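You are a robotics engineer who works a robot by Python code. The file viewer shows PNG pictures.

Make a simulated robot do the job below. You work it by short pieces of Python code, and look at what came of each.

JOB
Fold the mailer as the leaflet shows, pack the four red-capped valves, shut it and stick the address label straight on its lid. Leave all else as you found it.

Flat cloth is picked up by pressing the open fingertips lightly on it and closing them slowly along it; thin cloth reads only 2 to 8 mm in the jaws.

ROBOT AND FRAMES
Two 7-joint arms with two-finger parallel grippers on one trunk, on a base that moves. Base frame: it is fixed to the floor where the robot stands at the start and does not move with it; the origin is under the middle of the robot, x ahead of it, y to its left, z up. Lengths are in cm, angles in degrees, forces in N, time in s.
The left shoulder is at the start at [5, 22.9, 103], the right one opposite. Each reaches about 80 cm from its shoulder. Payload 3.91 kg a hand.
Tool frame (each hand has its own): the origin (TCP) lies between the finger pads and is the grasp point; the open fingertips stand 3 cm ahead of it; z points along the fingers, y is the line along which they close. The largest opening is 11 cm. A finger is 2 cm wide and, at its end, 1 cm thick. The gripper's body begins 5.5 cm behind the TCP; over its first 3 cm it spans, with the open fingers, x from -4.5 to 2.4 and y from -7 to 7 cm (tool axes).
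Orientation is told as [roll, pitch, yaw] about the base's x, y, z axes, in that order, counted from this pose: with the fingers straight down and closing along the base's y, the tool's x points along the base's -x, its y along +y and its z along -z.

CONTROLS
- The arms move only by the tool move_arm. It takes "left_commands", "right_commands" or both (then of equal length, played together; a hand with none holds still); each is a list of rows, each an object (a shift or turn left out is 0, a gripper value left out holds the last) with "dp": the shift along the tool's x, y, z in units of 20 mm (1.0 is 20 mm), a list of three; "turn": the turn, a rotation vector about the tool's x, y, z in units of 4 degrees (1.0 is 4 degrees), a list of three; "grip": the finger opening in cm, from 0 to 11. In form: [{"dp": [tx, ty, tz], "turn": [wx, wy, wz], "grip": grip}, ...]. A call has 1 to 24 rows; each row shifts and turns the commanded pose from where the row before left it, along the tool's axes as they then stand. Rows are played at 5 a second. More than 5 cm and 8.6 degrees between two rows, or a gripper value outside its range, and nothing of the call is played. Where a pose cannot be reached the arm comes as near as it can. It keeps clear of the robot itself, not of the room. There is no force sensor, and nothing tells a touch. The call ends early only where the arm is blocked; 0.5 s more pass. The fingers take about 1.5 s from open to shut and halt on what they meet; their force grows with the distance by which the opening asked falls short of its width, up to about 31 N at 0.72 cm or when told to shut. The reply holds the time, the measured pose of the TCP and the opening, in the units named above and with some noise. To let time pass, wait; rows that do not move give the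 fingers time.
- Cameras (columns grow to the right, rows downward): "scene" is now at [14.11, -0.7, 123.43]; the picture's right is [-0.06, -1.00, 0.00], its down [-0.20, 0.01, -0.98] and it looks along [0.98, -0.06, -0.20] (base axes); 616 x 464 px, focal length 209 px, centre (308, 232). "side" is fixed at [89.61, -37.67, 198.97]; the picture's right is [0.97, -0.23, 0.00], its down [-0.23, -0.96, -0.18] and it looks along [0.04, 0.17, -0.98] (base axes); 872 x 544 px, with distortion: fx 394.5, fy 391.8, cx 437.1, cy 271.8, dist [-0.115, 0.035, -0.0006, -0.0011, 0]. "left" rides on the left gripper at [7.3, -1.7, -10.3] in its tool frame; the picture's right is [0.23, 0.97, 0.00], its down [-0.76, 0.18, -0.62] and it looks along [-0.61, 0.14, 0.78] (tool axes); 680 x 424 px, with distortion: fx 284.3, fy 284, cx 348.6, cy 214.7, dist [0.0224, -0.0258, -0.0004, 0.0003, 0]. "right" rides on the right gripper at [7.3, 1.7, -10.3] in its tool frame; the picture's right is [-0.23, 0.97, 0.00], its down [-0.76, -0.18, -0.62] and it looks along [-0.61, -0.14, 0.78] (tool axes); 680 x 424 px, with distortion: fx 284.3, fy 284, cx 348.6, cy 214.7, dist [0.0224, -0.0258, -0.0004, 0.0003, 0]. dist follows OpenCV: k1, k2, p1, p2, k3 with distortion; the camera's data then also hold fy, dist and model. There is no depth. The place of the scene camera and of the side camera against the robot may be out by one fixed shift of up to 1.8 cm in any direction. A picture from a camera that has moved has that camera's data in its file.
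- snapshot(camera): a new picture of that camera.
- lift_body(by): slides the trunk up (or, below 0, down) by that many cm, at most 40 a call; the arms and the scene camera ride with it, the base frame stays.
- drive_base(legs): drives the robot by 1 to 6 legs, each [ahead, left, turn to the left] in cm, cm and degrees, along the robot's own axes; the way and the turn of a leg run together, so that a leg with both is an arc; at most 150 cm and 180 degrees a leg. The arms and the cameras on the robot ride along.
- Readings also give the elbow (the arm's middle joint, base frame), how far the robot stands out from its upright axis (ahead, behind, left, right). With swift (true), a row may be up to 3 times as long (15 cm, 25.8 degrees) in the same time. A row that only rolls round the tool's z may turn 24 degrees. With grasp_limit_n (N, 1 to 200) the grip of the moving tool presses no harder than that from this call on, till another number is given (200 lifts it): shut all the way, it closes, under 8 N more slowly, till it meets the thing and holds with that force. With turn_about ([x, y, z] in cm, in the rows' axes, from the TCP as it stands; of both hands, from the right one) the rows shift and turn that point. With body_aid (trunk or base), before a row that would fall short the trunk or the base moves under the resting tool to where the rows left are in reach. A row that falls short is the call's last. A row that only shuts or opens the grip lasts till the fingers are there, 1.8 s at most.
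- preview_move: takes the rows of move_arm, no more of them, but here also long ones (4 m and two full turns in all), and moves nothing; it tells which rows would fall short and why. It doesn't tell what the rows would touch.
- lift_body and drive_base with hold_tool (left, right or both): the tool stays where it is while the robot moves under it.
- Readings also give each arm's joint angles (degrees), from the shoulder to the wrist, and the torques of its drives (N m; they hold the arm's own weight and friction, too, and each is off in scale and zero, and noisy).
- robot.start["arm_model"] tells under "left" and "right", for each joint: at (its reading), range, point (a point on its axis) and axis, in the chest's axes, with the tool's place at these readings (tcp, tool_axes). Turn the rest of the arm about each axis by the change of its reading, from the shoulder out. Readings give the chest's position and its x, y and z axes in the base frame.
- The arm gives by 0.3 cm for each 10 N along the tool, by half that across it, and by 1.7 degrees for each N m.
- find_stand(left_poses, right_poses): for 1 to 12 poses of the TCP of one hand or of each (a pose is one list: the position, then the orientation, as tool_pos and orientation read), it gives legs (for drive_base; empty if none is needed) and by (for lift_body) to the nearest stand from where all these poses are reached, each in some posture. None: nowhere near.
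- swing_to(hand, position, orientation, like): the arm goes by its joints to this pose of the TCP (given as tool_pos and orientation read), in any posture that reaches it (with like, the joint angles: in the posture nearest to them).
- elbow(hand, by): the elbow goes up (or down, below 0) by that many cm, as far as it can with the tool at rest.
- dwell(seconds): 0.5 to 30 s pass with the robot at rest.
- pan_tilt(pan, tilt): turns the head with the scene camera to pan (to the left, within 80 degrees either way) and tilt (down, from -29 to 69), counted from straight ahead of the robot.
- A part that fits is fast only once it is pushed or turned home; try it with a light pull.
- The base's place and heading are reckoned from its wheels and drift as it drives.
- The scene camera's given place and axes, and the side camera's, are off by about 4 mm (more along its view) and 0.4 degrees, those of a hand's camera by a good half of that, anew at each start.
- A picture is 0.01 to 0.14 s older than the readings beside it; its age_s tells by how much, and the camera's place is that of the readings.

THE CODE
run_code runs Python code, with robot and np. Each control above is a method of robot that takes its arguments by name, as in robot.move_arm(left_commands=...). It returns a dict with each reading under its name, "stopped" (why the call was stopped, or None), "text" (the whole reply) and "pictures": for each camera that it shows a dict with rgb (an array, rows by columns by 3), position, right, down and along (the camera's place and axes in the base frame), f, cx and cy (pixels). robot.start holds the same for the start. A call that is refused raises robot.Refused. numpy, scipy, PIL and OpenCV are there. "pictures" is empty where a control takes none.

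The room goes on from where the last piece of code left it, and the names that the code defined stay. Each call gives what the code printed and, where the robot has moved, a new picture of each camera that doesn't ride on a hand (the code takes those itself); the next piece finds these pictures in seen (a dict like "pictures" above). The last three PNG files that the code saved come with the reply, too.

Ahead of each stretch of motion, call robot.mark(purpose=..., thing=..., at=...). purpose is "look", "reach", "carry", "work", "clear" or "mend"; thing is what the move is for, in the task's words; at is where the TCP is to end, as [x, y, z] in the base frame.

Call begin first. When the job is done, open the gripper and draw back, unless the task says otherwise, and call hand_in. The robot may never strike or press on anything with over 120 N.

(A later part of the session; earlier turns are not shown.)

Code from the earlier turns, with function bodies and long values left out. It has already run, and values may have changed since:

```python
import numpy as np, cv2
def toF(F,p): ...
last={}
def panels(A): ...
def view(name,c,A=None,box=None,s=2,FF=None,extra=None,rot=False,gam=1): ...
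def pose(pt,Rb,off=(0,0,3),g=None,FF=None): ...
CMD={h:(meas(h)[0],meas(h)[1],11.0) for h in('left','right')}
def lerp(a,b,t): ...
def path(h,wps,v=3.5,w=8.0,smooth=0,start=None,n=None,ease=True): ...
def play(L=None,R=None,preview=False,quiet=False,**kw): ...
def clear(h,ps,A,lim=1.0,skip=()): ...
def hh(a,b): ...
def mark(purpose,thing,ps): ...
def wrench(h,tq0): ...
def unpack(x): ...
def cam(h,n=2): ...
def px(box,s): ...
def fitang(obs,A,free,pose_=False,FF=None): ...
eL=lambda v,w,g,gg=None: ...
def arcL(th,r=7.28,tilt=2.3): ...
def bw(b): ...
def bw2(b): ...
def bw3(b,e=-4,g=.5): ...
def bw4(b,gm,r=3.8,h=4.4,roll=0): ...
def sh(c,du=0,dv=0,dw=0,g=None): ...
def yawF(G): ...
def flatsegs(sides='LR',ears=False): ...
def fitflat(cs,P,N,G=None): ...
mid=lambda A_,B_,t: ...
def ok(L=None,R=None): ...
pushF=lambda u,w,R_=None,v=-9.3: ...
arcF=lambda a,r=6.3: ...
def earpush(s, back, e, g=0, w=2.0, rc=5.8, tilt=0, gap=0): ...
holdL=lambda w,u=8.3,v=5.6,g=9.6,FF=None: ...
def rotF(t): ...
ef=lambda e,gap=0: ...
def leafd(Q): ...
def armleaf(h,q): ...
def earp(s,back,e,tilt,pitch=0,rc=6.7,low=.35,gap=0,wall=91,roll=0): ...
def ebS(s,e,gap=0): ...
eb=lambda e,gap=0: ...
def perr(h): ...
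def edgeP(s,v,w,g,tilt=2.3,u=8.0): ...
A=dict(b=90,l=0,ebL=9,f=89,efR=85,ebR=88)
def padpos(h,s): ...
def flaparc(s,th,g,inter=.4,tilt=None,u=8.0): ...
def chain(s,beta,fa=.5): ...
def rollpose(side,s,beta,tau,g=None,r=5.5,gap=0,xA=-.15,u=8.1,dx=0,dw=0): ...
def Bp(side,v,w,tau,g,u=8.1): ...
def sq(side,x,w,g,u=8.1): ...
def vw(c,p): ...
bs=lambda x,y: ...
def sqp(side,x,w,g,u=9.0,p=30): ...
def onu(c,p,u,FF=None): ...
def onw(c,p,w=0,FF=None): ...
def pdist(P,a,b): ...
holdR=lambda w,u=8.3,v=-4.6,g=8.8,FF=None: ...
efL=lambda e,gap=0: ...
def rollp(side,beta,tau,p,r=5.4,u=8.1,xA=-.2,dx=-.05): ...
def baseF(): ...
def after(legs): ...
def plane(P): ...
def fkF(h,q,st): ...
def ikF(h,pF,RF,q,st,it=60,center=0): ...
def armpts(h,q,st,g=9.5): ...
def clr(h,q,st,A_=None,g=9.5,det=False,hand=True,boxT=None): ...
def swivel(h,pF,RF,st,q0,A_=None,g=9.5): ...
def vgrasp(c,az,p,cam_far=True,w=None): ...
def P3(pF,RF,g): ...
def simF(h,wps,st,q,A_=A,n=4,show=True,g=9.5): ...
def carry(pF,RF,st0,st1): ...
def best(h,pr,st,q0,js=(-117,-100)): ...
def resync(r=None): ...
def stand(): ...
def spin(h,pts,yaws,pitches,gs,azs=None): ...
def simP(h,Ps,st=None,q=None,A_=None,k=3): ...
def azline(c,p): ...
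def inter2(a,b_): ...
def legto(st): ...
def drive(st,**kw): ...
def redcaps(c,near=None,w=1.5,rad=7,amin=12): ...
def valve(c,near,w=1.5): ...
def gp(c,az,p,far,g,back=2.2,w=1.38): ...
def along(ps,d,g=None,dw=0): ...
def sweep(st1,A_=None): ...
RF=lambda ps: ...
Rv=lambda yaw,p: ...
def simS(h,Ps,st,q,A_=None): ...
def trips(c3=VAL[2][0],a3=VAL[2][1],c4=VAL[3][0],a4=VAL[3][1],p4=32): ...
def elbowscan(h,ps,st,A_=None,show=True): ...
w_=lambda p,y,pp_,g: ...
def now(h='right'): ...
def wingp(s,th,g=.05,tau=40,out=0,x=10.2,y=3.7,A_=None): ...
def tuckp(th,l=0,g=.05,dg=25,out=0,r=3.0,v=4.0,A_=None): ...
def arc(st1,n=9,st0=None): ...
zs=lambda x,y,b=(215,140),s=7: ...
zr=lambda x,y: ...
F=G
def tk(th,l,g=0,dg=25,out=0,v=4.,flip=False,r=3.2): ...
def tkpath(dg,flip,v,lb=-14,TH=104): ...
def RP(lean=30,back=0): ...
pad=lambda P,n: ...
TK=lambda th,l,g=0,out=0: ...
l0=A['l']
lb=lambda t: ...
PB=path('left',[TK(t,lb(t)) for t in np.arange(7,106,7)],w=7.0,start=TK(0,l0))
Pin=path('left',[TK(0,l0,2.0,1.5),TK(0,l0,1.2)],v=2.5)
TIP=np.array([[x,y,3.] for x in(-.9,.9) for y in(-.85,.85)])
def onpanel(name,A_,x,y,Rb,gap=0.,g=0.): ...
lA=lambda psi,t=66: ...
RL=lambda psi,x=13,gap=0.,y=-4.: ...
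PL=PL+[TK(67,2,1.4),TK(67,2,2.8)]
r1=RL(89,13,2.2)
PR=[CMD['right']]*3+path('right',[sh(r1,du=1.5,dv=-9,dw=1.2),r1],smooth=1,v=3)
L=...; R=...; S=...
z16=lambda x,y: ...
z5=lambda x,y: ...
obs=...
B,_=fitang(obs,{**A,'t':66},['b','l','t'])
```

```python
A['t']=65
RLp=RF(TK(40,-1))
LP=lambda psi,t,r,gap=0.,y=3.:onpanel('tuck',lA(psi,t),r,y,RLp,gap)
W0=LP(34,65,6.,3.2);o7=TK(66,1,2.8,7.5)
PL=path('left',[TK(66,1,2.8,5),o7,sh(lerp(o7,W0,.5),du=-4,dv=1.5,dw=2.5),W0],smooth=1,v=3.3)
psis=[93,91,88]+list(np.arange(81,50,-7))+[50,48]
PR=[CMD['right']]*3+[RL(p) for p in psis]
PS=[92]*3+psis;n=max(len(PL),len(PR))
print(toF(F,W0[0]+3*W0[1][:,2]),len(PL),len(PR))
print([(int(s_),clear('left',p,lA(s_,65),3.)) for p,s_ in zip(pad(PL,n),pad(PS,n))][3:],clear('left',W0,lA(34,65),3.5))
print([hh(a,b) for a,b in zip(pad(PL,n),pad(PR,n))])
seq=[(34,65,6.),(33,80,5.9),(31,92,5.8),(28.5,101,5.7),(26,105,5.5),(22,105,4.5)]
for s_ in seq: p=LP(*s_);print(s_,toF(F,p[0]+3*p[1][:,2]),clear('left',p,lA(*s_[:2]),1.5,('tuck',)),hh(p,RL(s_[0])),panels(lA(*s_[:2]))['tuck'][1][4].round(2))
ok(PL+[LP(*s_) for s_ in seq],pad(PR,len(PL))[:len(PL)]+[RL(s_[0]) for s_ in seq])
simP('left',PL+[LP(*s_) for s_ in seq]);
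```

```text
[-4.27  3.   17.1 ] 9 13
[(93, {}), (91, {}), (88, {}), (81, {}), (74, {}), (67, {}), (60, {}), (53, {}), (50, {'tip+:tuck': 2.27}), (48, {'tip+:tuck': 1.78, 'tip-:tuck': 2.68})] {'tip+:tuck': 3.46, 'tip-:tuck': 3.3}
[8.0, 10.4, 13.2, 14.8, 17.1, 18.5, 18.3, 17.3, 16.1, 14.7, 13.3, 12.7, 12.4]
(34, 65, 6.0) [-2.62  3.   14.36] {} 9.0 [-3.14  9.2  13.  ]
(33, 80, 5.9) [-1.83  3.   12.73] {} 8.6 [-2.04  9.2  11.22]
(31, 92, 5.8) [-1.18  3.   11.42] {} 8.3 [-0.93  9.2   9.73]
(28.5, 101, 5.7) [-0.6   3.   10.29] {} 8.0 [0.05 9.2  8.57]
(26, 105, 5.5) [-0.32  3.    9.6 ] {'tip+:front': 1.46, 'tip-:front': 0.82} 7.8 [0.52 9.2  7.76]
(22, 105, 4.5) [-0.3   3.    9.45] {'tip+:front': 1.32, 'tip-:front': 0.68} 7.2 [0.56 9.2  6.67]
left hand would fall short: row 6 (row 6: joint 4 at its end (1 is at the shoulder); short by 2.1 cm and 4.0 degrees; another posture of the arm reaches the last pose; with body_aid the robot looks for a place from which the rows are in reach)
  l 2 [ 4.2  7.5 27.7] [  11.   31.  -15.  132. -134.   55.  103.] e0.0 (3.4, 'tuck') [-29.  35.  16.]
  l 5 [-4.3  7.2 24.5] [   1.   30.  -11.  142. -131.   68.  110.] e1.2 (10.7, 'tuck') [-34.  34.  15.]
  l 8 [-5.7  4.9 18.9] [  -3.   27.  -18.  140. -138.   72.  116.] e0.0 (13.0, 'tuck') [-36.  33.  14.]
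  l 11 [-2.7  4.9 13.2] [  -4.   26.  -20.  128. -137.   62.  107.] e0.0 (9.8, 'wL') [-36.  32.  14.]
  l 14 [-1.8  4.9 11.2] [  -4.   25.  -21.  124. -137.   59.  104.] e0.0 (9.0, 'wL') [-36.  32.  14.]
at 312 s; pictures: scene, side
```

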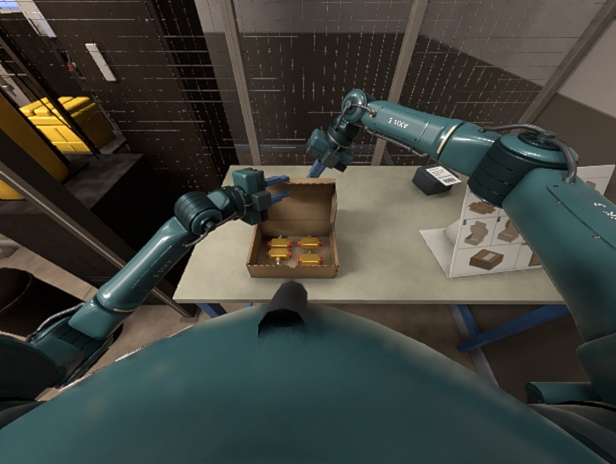

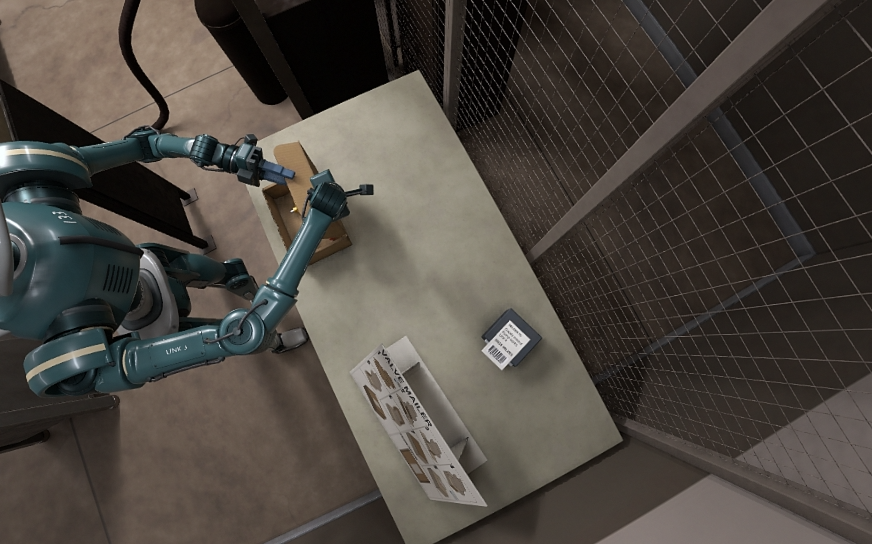

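```python
PL=path('left',[TK(66,1,2.8,5),o7,sh(lerp(o7,W0,.5),du=-.5,dv=1.5,dw=-.5),W0],smooth=1,v=3.3)
n=max(len(PL),len(PR))
print([(int(s_),clear('left',p,lA(s_,65),3.)) for p,s_ in zip(pad(PL,n),pad(PS,n))][1:],[clear('left',W0,lA(s_,65),3) for s_ in(45,42,39)])
if ok(PL,PR):
    mark('work','mailer lid',PR[-1]);play(PL,PR)
    L=cam('left');S=cam('scene');R=cam('right');B=lA(48,65);view('l.png',L,B,s=1.6);view('r.png',R,B,s=1.6);view('s.png',S,B,box=(215,160,375,290),s=7)
```

```text
[(92, {'tip+:tuck': 0.47, 'fing+:tuck': 2.53, 'tip-:tuck': 2.38}), (92, {'tip+:tuck': 2.24}), (93, {}), (91, {}), (88, {}), (81, {}), (74, {}), (67, {}), (60, {}), (53, {}), (50, {'tip+:tuck': 2.27}), (48, {'tip+:tuck': 1.78, 'tip-:tuck': 2.68})] [{'tip+:tuck': 1.45, 'tip-:tuck': 2.05}, {'tip+:tuck': 1.79, 'tip-:tuck': 1.89}, {'tip+:tuck': 2.31, 'tip-:tuck': 2.3}]
every row is in reach
t 314.8 rows 13 chest z 127.68
left tip [-4.38  3.06 17.1 ] err [-0.11  0.06 -0.  ] rot [ 0.09 -0.04 -0.05] gap 0.0 /0.00 q [   5.   43.  -30.  141. -140.   60.  131.] tq [ 5.36  2.32  3.96  3.71  0.25 -0.58  0.06]
right tip [ 8.04 -4.   18.08] err [-0.21  0.   -0.19] rot [-0.   -0.1  -0.19] gap 0.0 /0.00 q [ 86.  30. -94.  91. -77.  58.  56.] tq [13.41  0.37  5.63  0.23  0.57  0.14 -0.02]
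at 315 s; pictures: scene, side, l.png, r.png, s.png
```

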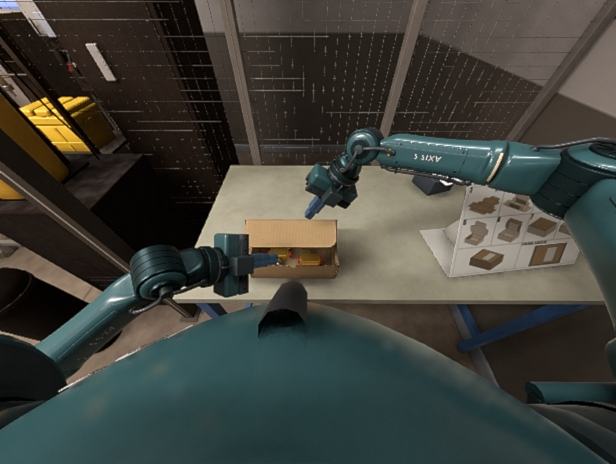

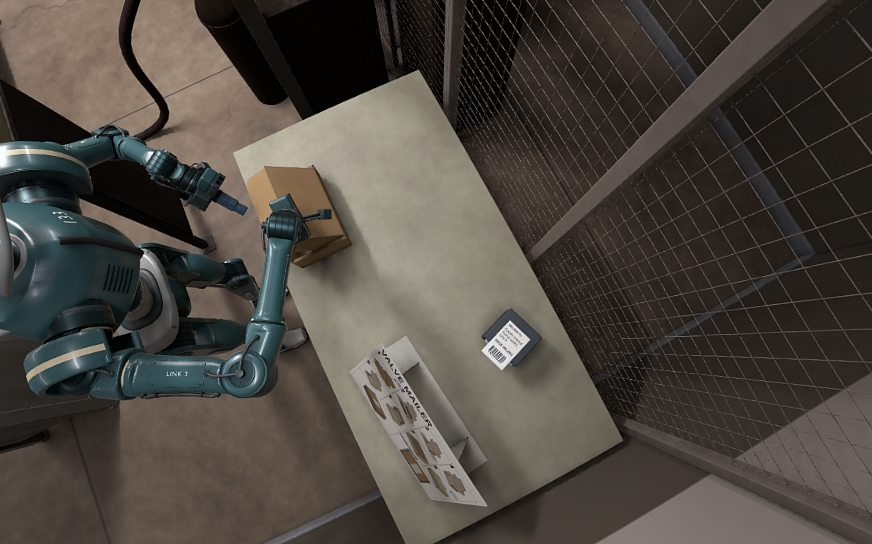

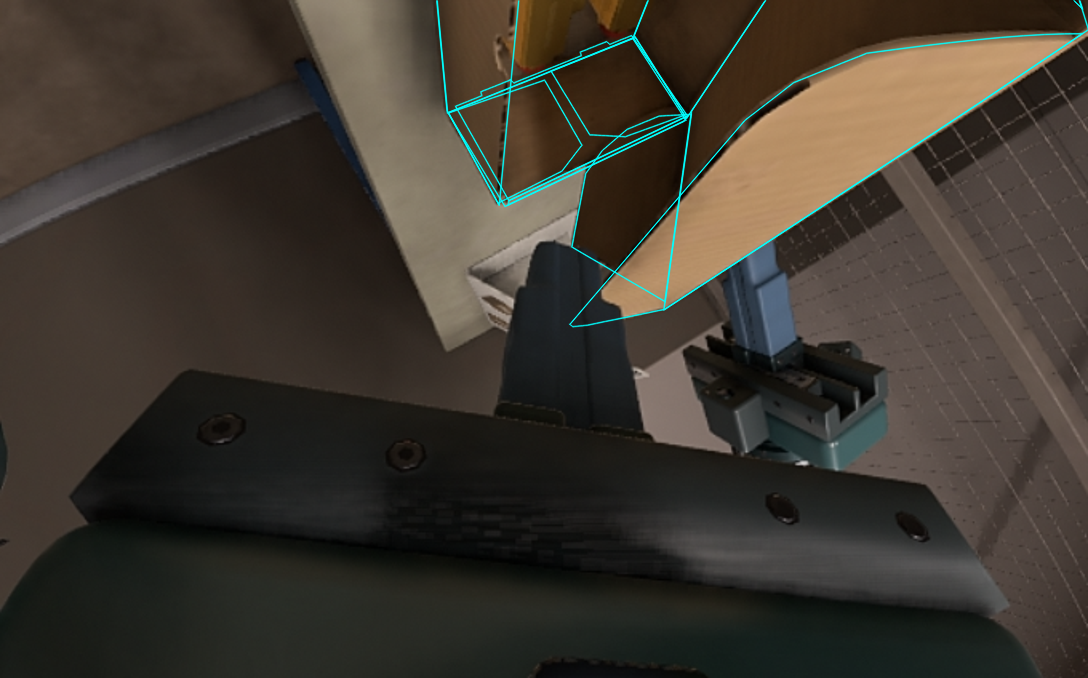

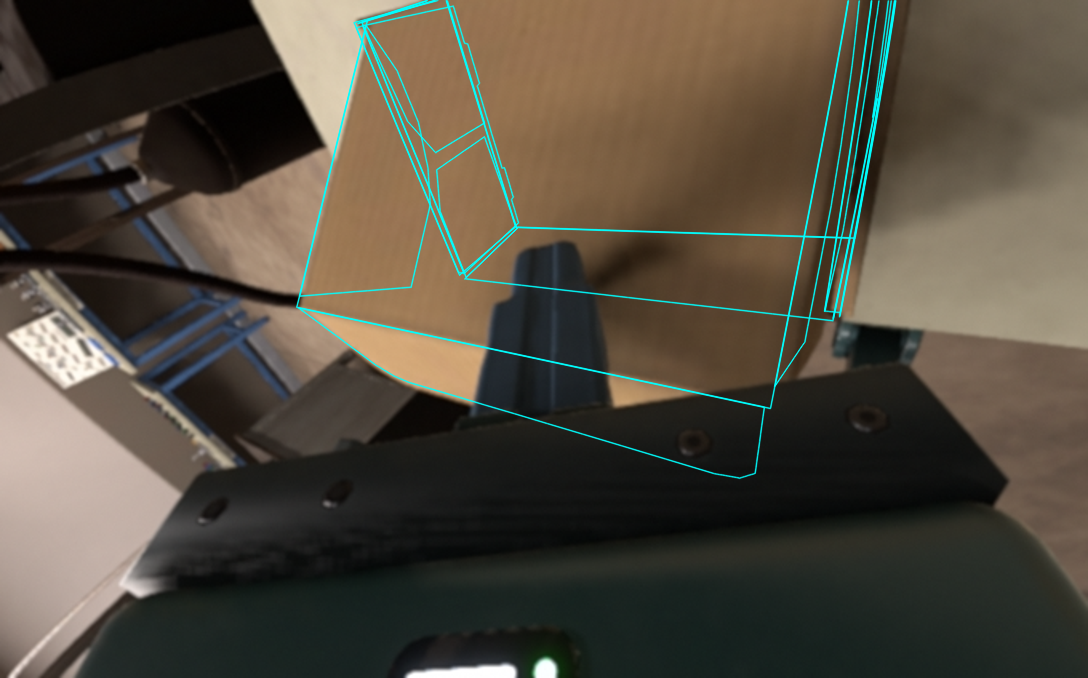

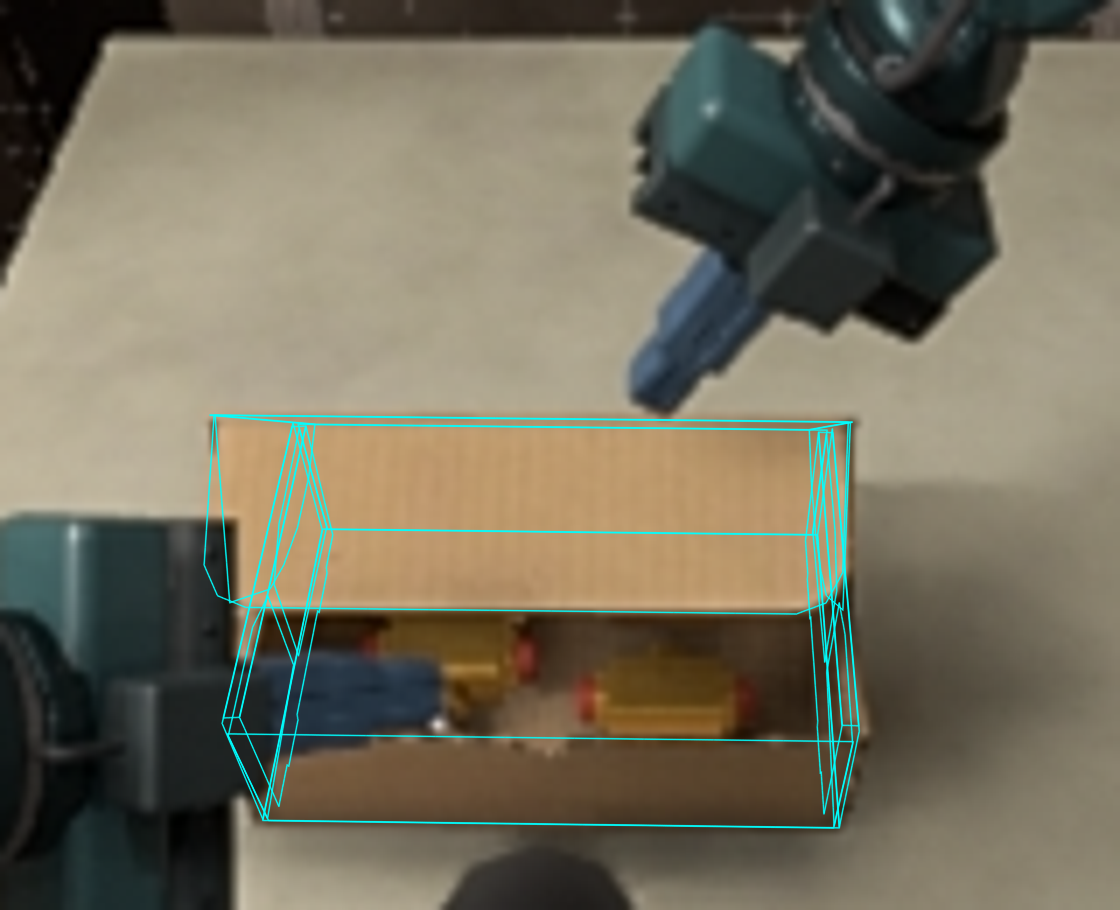

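```python
D=cam('side',3)
view('l.png',L,None,box=(270,0,480,180),s=5,gam=.6);view('d.png',D,None,box=(235,155,365,280),s=8,gam=.7);view('r.png',R,None,box=(440,0,620,260),s=4,gam=.6)
```

```text
at 315 s; pictures: l.png, d.png, r.png
```

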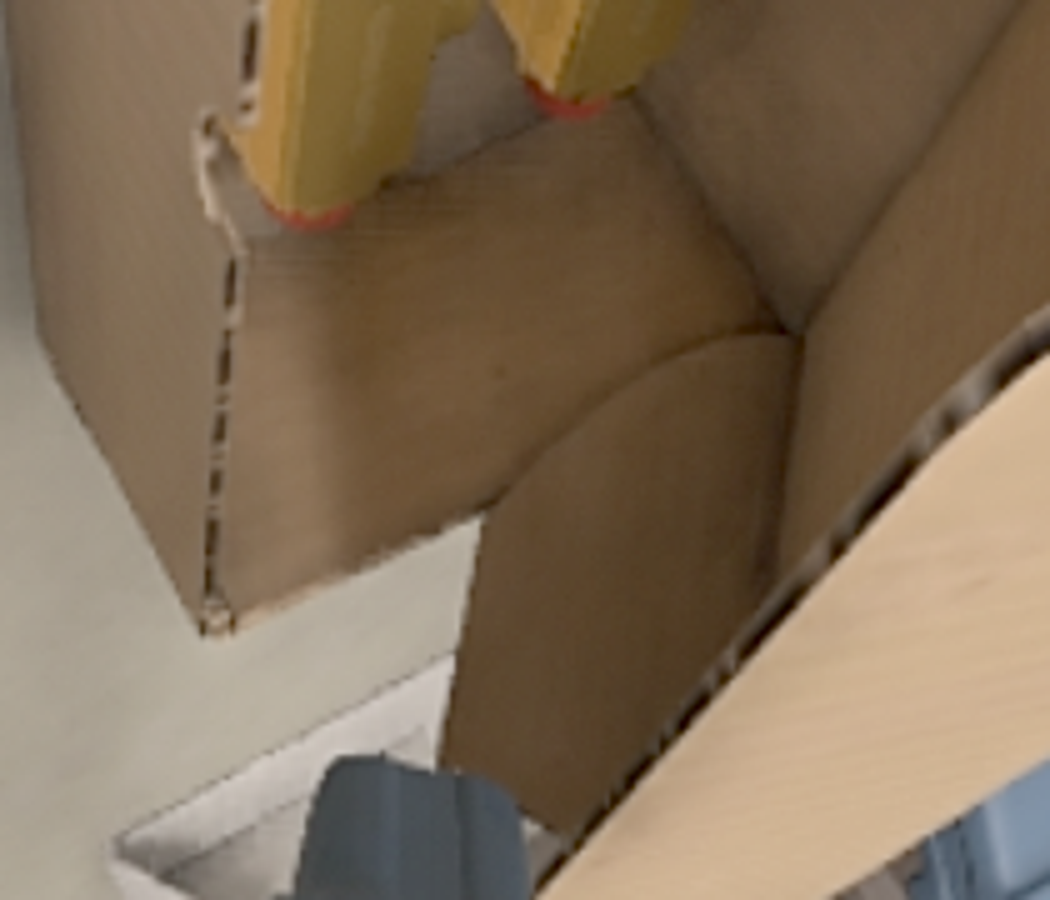

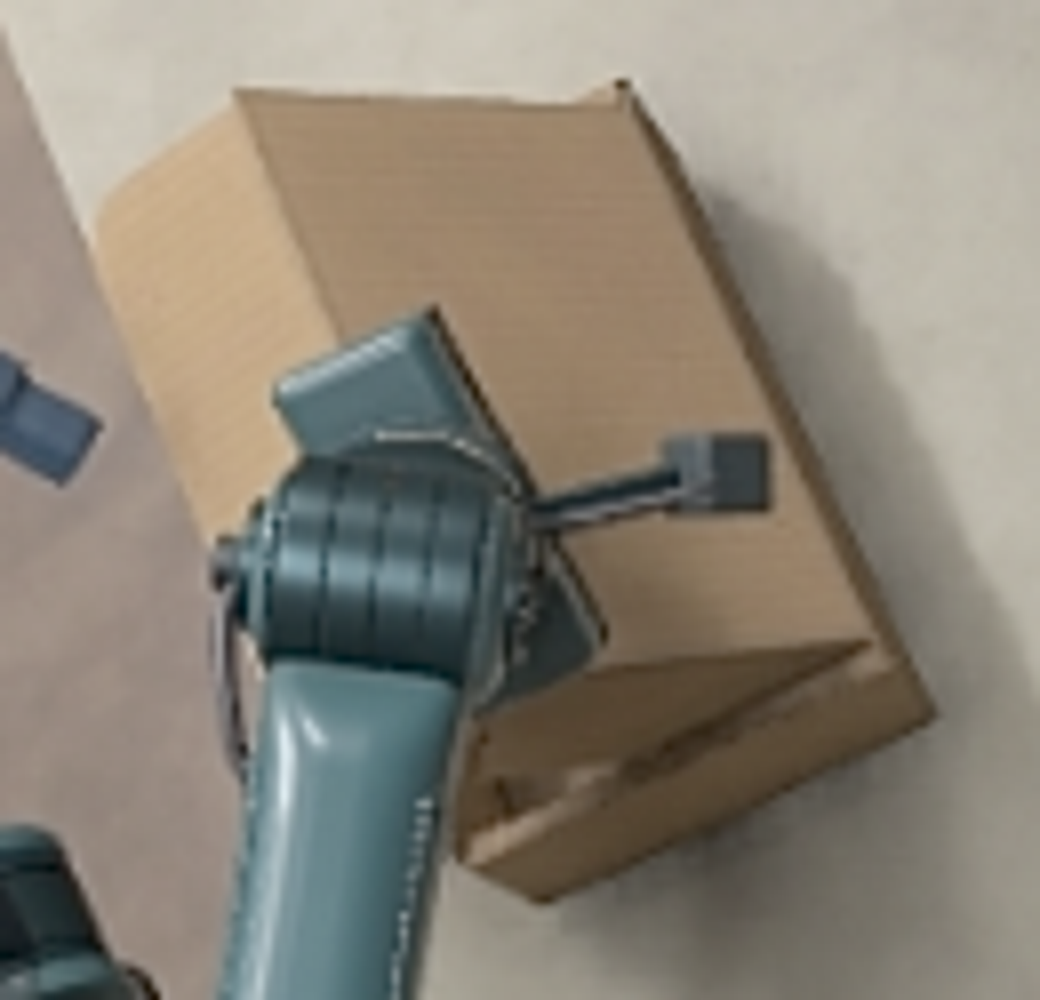

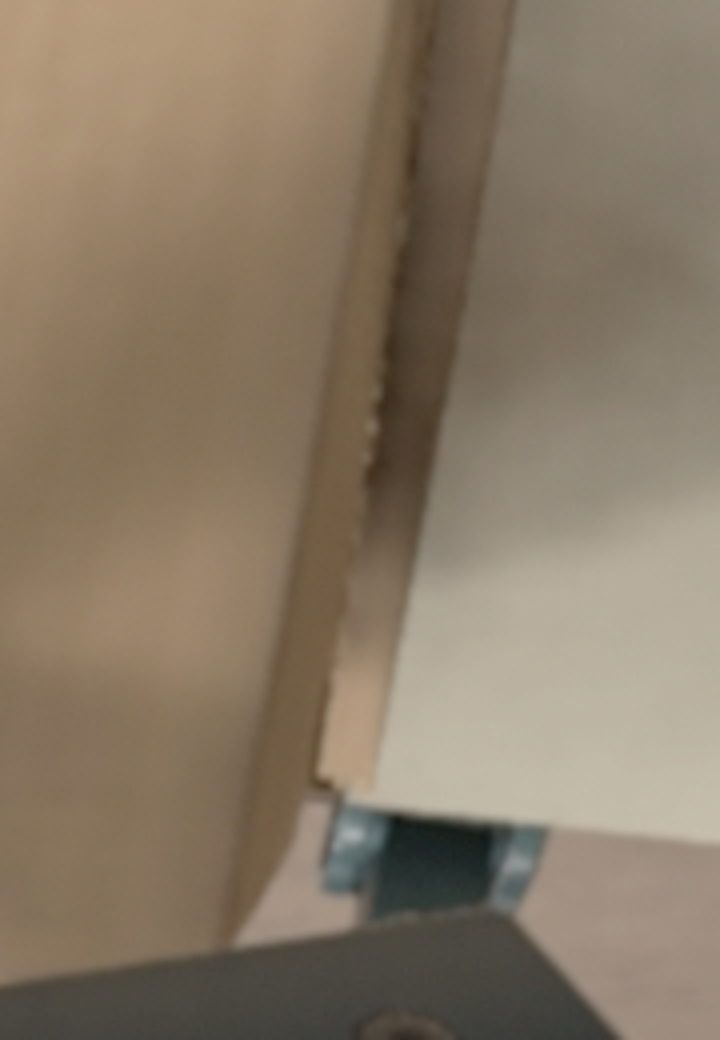

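```python
seq=[(34,65,6.,.3),(33.5,73,5.95,0),(33,80,5.9,0),(32,87,5.85,0),(31,93,5.8,0),(29.5,99,5.7,0),(28,103,5.65,0),(27,105,5.6,0)]
PR=[RL(43),RL(38),RL(35)]+[RL(s_[0]) for s_ in seq]
PL=[W0,W0,LP(34,65,6.,1.8)]+[LP(*s_) for s_ in seq]
mark('work','mailer tuck flap',PL[-1]);play(PL,PR)
L=cam('left');S=cam('scene');B=lA(27,105);view('l.png',L,B,s=1.6);view('l2.png',L,None,s=1.6,gam=.7);view('s.png',S,B,box=(215,160,375,290),s=7)
```

```text
t 317.4 rows 11 chest z 127.69
left tip [-0.45  2.92  9.85] err [-0.14 -0.06  0.05] rot [-0.13 -0.02 -0.3 ] gap 0.0 /0.00 q [   5.   40.  -34.  125. -138.   48.  120.] tq [ 7.01  2.86  5.12  2.14 -0.3  -0.47  0.01]
right tip [ 4.91 -4.12 14.49] err [-0.04 -0.11 -0.13] rot [-0.2  -0.1  -0.09] gap 0.0 /0.00 q [ 84.  32. -98.  98. -83.  53.  61.] tq [13.33  0.71  5.79  0.02  0.14 -0.55 -0.03]
at 317 s; pictures: scene, side, l.png, l2.png, s.png
```

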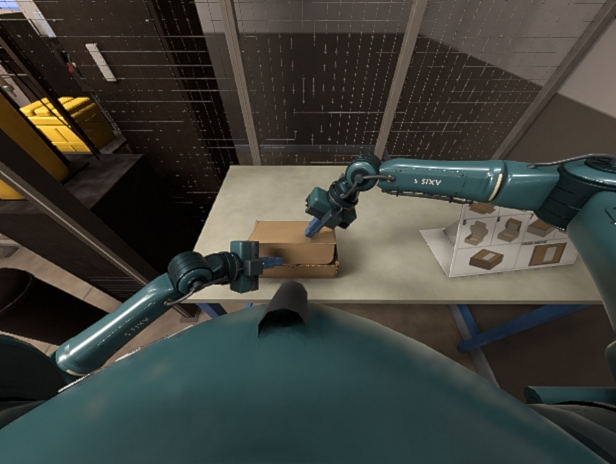

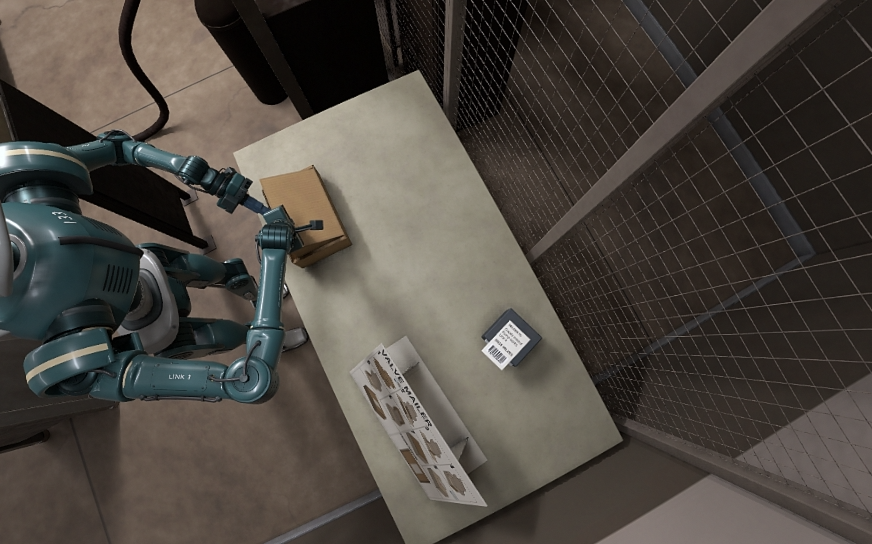

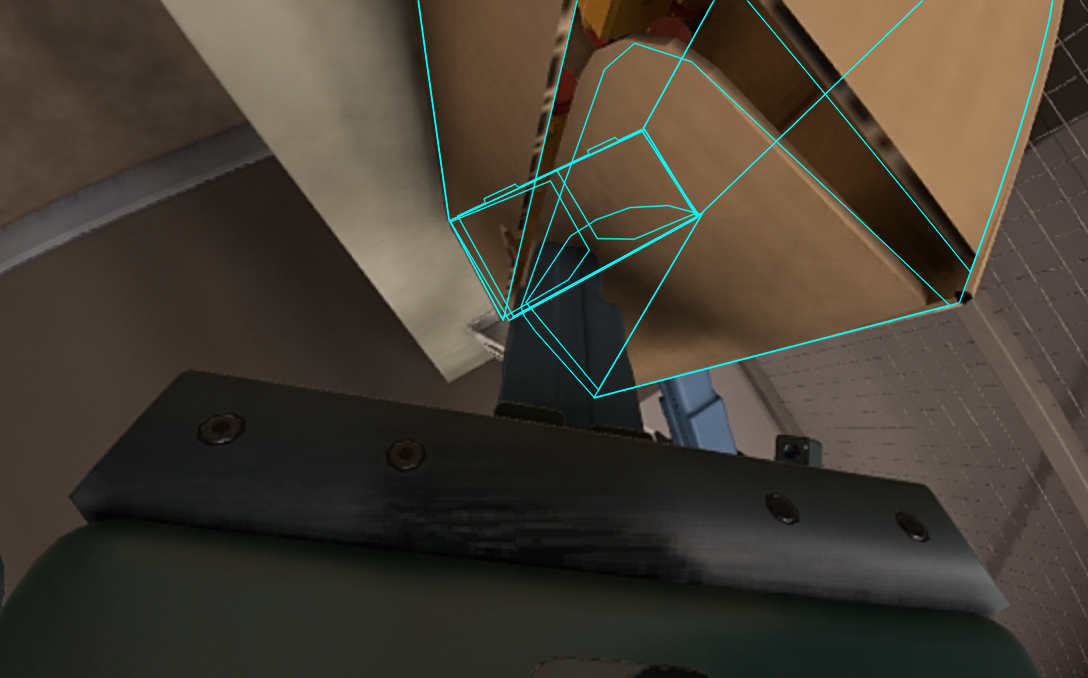

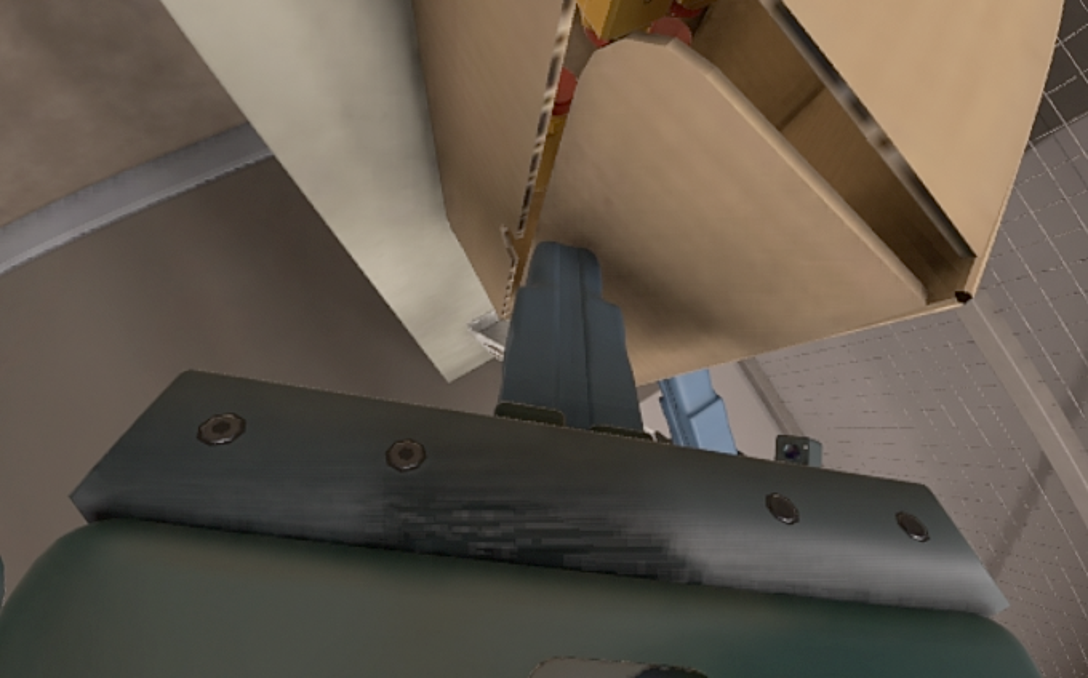

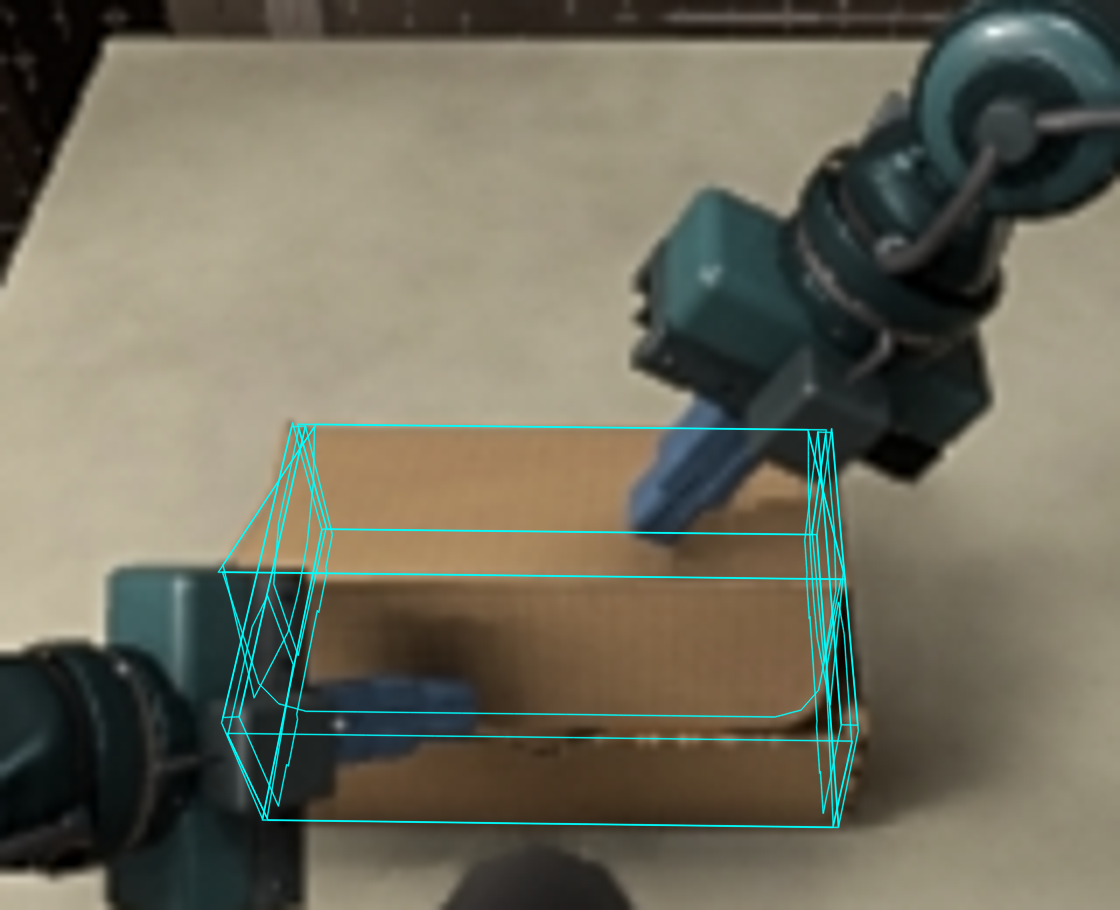

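```python
seq=[(26,106.5,5.4,0),(24,106.5,4.85,0),(22,106,4.3,0),(20,104,3.8,0)]
PR=[RL(s_[0]) for s_ in seq];PL=[LP(*s_) for s_ in seq]
print([toF(F,p[0]+3*p[1][:,2]).round(2) for p in PL])
mark('work','mailer lid',PR[-1]);play(PL,PR)
L=cam('left');S=cam('scene');B=lA(20,104);view('l2.png',L,None,s=1.6,gam=.7);view('s.png',S,None,box=(215,160,375,290),s=7)
```

```text
[array([-0.17,  3.  ,  9.64]), array([-0.16,  3.  ,  9.62]), array([-0.21,  3.  ,  9.62]), array([-0.35,  3.  ,  9.6 ])]
t 318.6 rows 4 chest z 127.69
left tip [-0.47  3.04  9.33] err [-0.1   0.04 -0.25] rot [ 0.34  0.42 -0.25] gap 0.0 /0.00 q [   5.   40.  -35.  125. -138.   48.  120.] tq [ 8.31  1.6   5.81  4.98 -0.14 -1.27  0.06]
right tip [ 4.23 -4.13 13.32] err [ 0.05 -0.13  0.18] rot [ 0.1  -0.   -0.09] gap 0.0 /0.00 q [ 82.  33. -98.  99. -84.  51.  62.] tq [10.65 -0.35  3.56  0.2   0.14 -0.01 -0.02]
at 319 s; pictures: scene, side, l2.png, s.png
```

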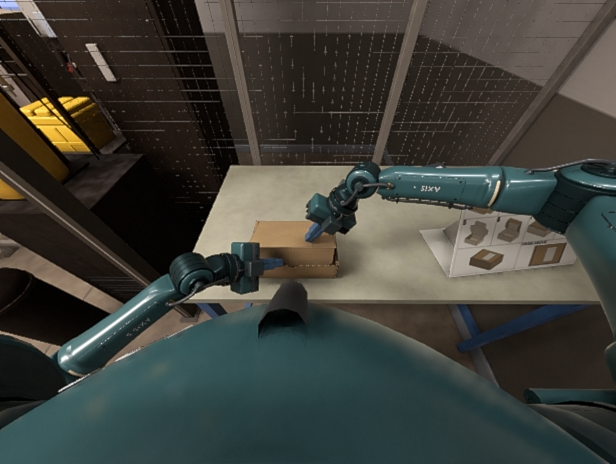

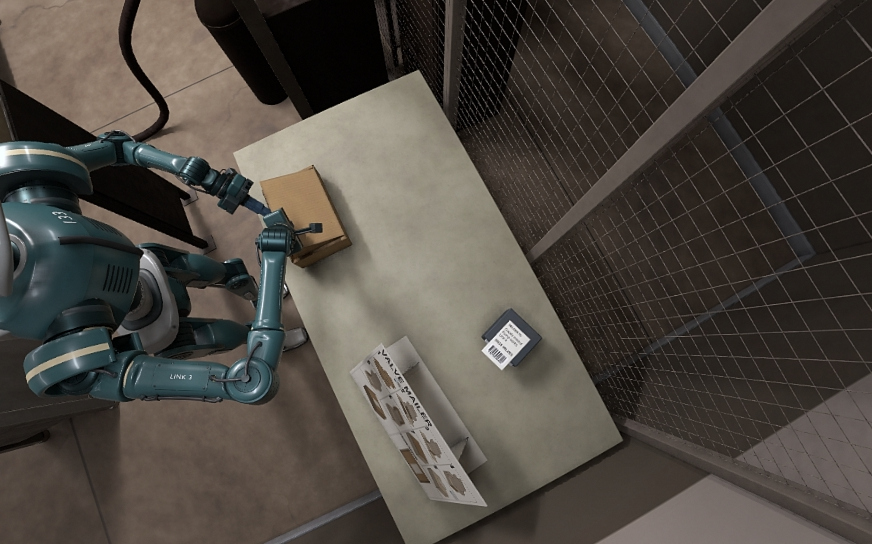

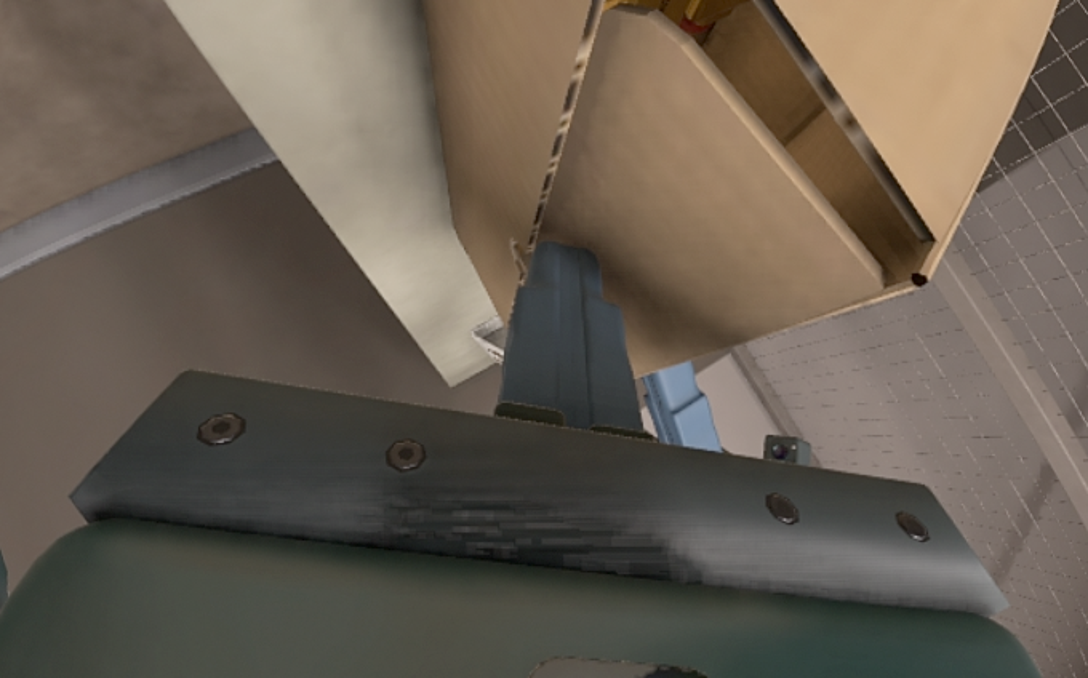

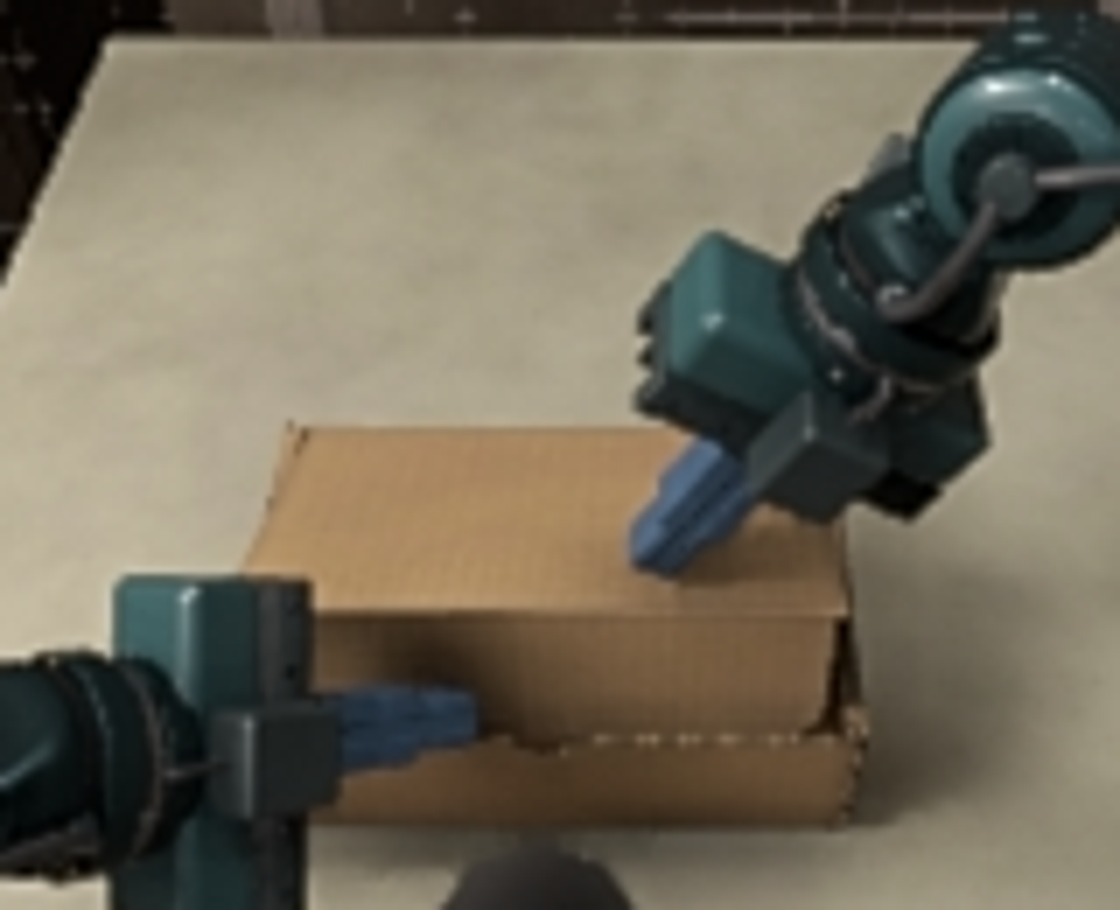

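```python
c=CMD['left'];PL=[sh(c,du=-.4,dw=.3),sh(c,du=-1.5,dv=.6,dw=1),sh(c,du=-3,dv=1.5,dw=2),sh(c,du=-4,dv=2,dw=2.6)]
PR=[RL(p,x) for p,x in[(19,13),(16.5,13.1),(13,13.2),(9,13.3),(5.5,13.4),(2.5,13.4),(0.5,13.4),(-1,13.4)]]
tq0=np.array(last['right_joint torques'])
mark('work','mailer lid',PR[-1]);play(PL,PR);print(wrench('right',tq0))
L=cam('left');S=cam('scene');B=lA(0,90);view('l.png',L,B,s=1.6,gam=.7);view('l2.png',L,None,s=1.6,gam=.7);view('s.png',S,None,box=(215,160,375,290),s=7)
```

```text
t 320.7 rows 8 chest z 127.69
left tip [-4.47  4.95 12.05] err [-0.12 -0.05 -0.15] rot [ 0.05 -0.12 -0.  ] gap 0.0 /0.00 q [  -3.   46.  -29.  135. -139.   48.  124.] tq [ 4.89  2.98  4.11  4.28  0.32 -0.63  0.03]
right tip [ 2.63 -4.01  8.13] err [-0.04 -0.02 -0.12] rot [0.1  0.1  0.01] gap 0.0 /0.00 q [  77.   32. -101.   99.  -90.   46.   63.] tq [12.01  1.22  4.44  0.33  0.02  0.    0.02]
[ 0.19 -2.6   3.74]
at 321 s; pictures: scene, side, l.png, l2.png, s.png
```

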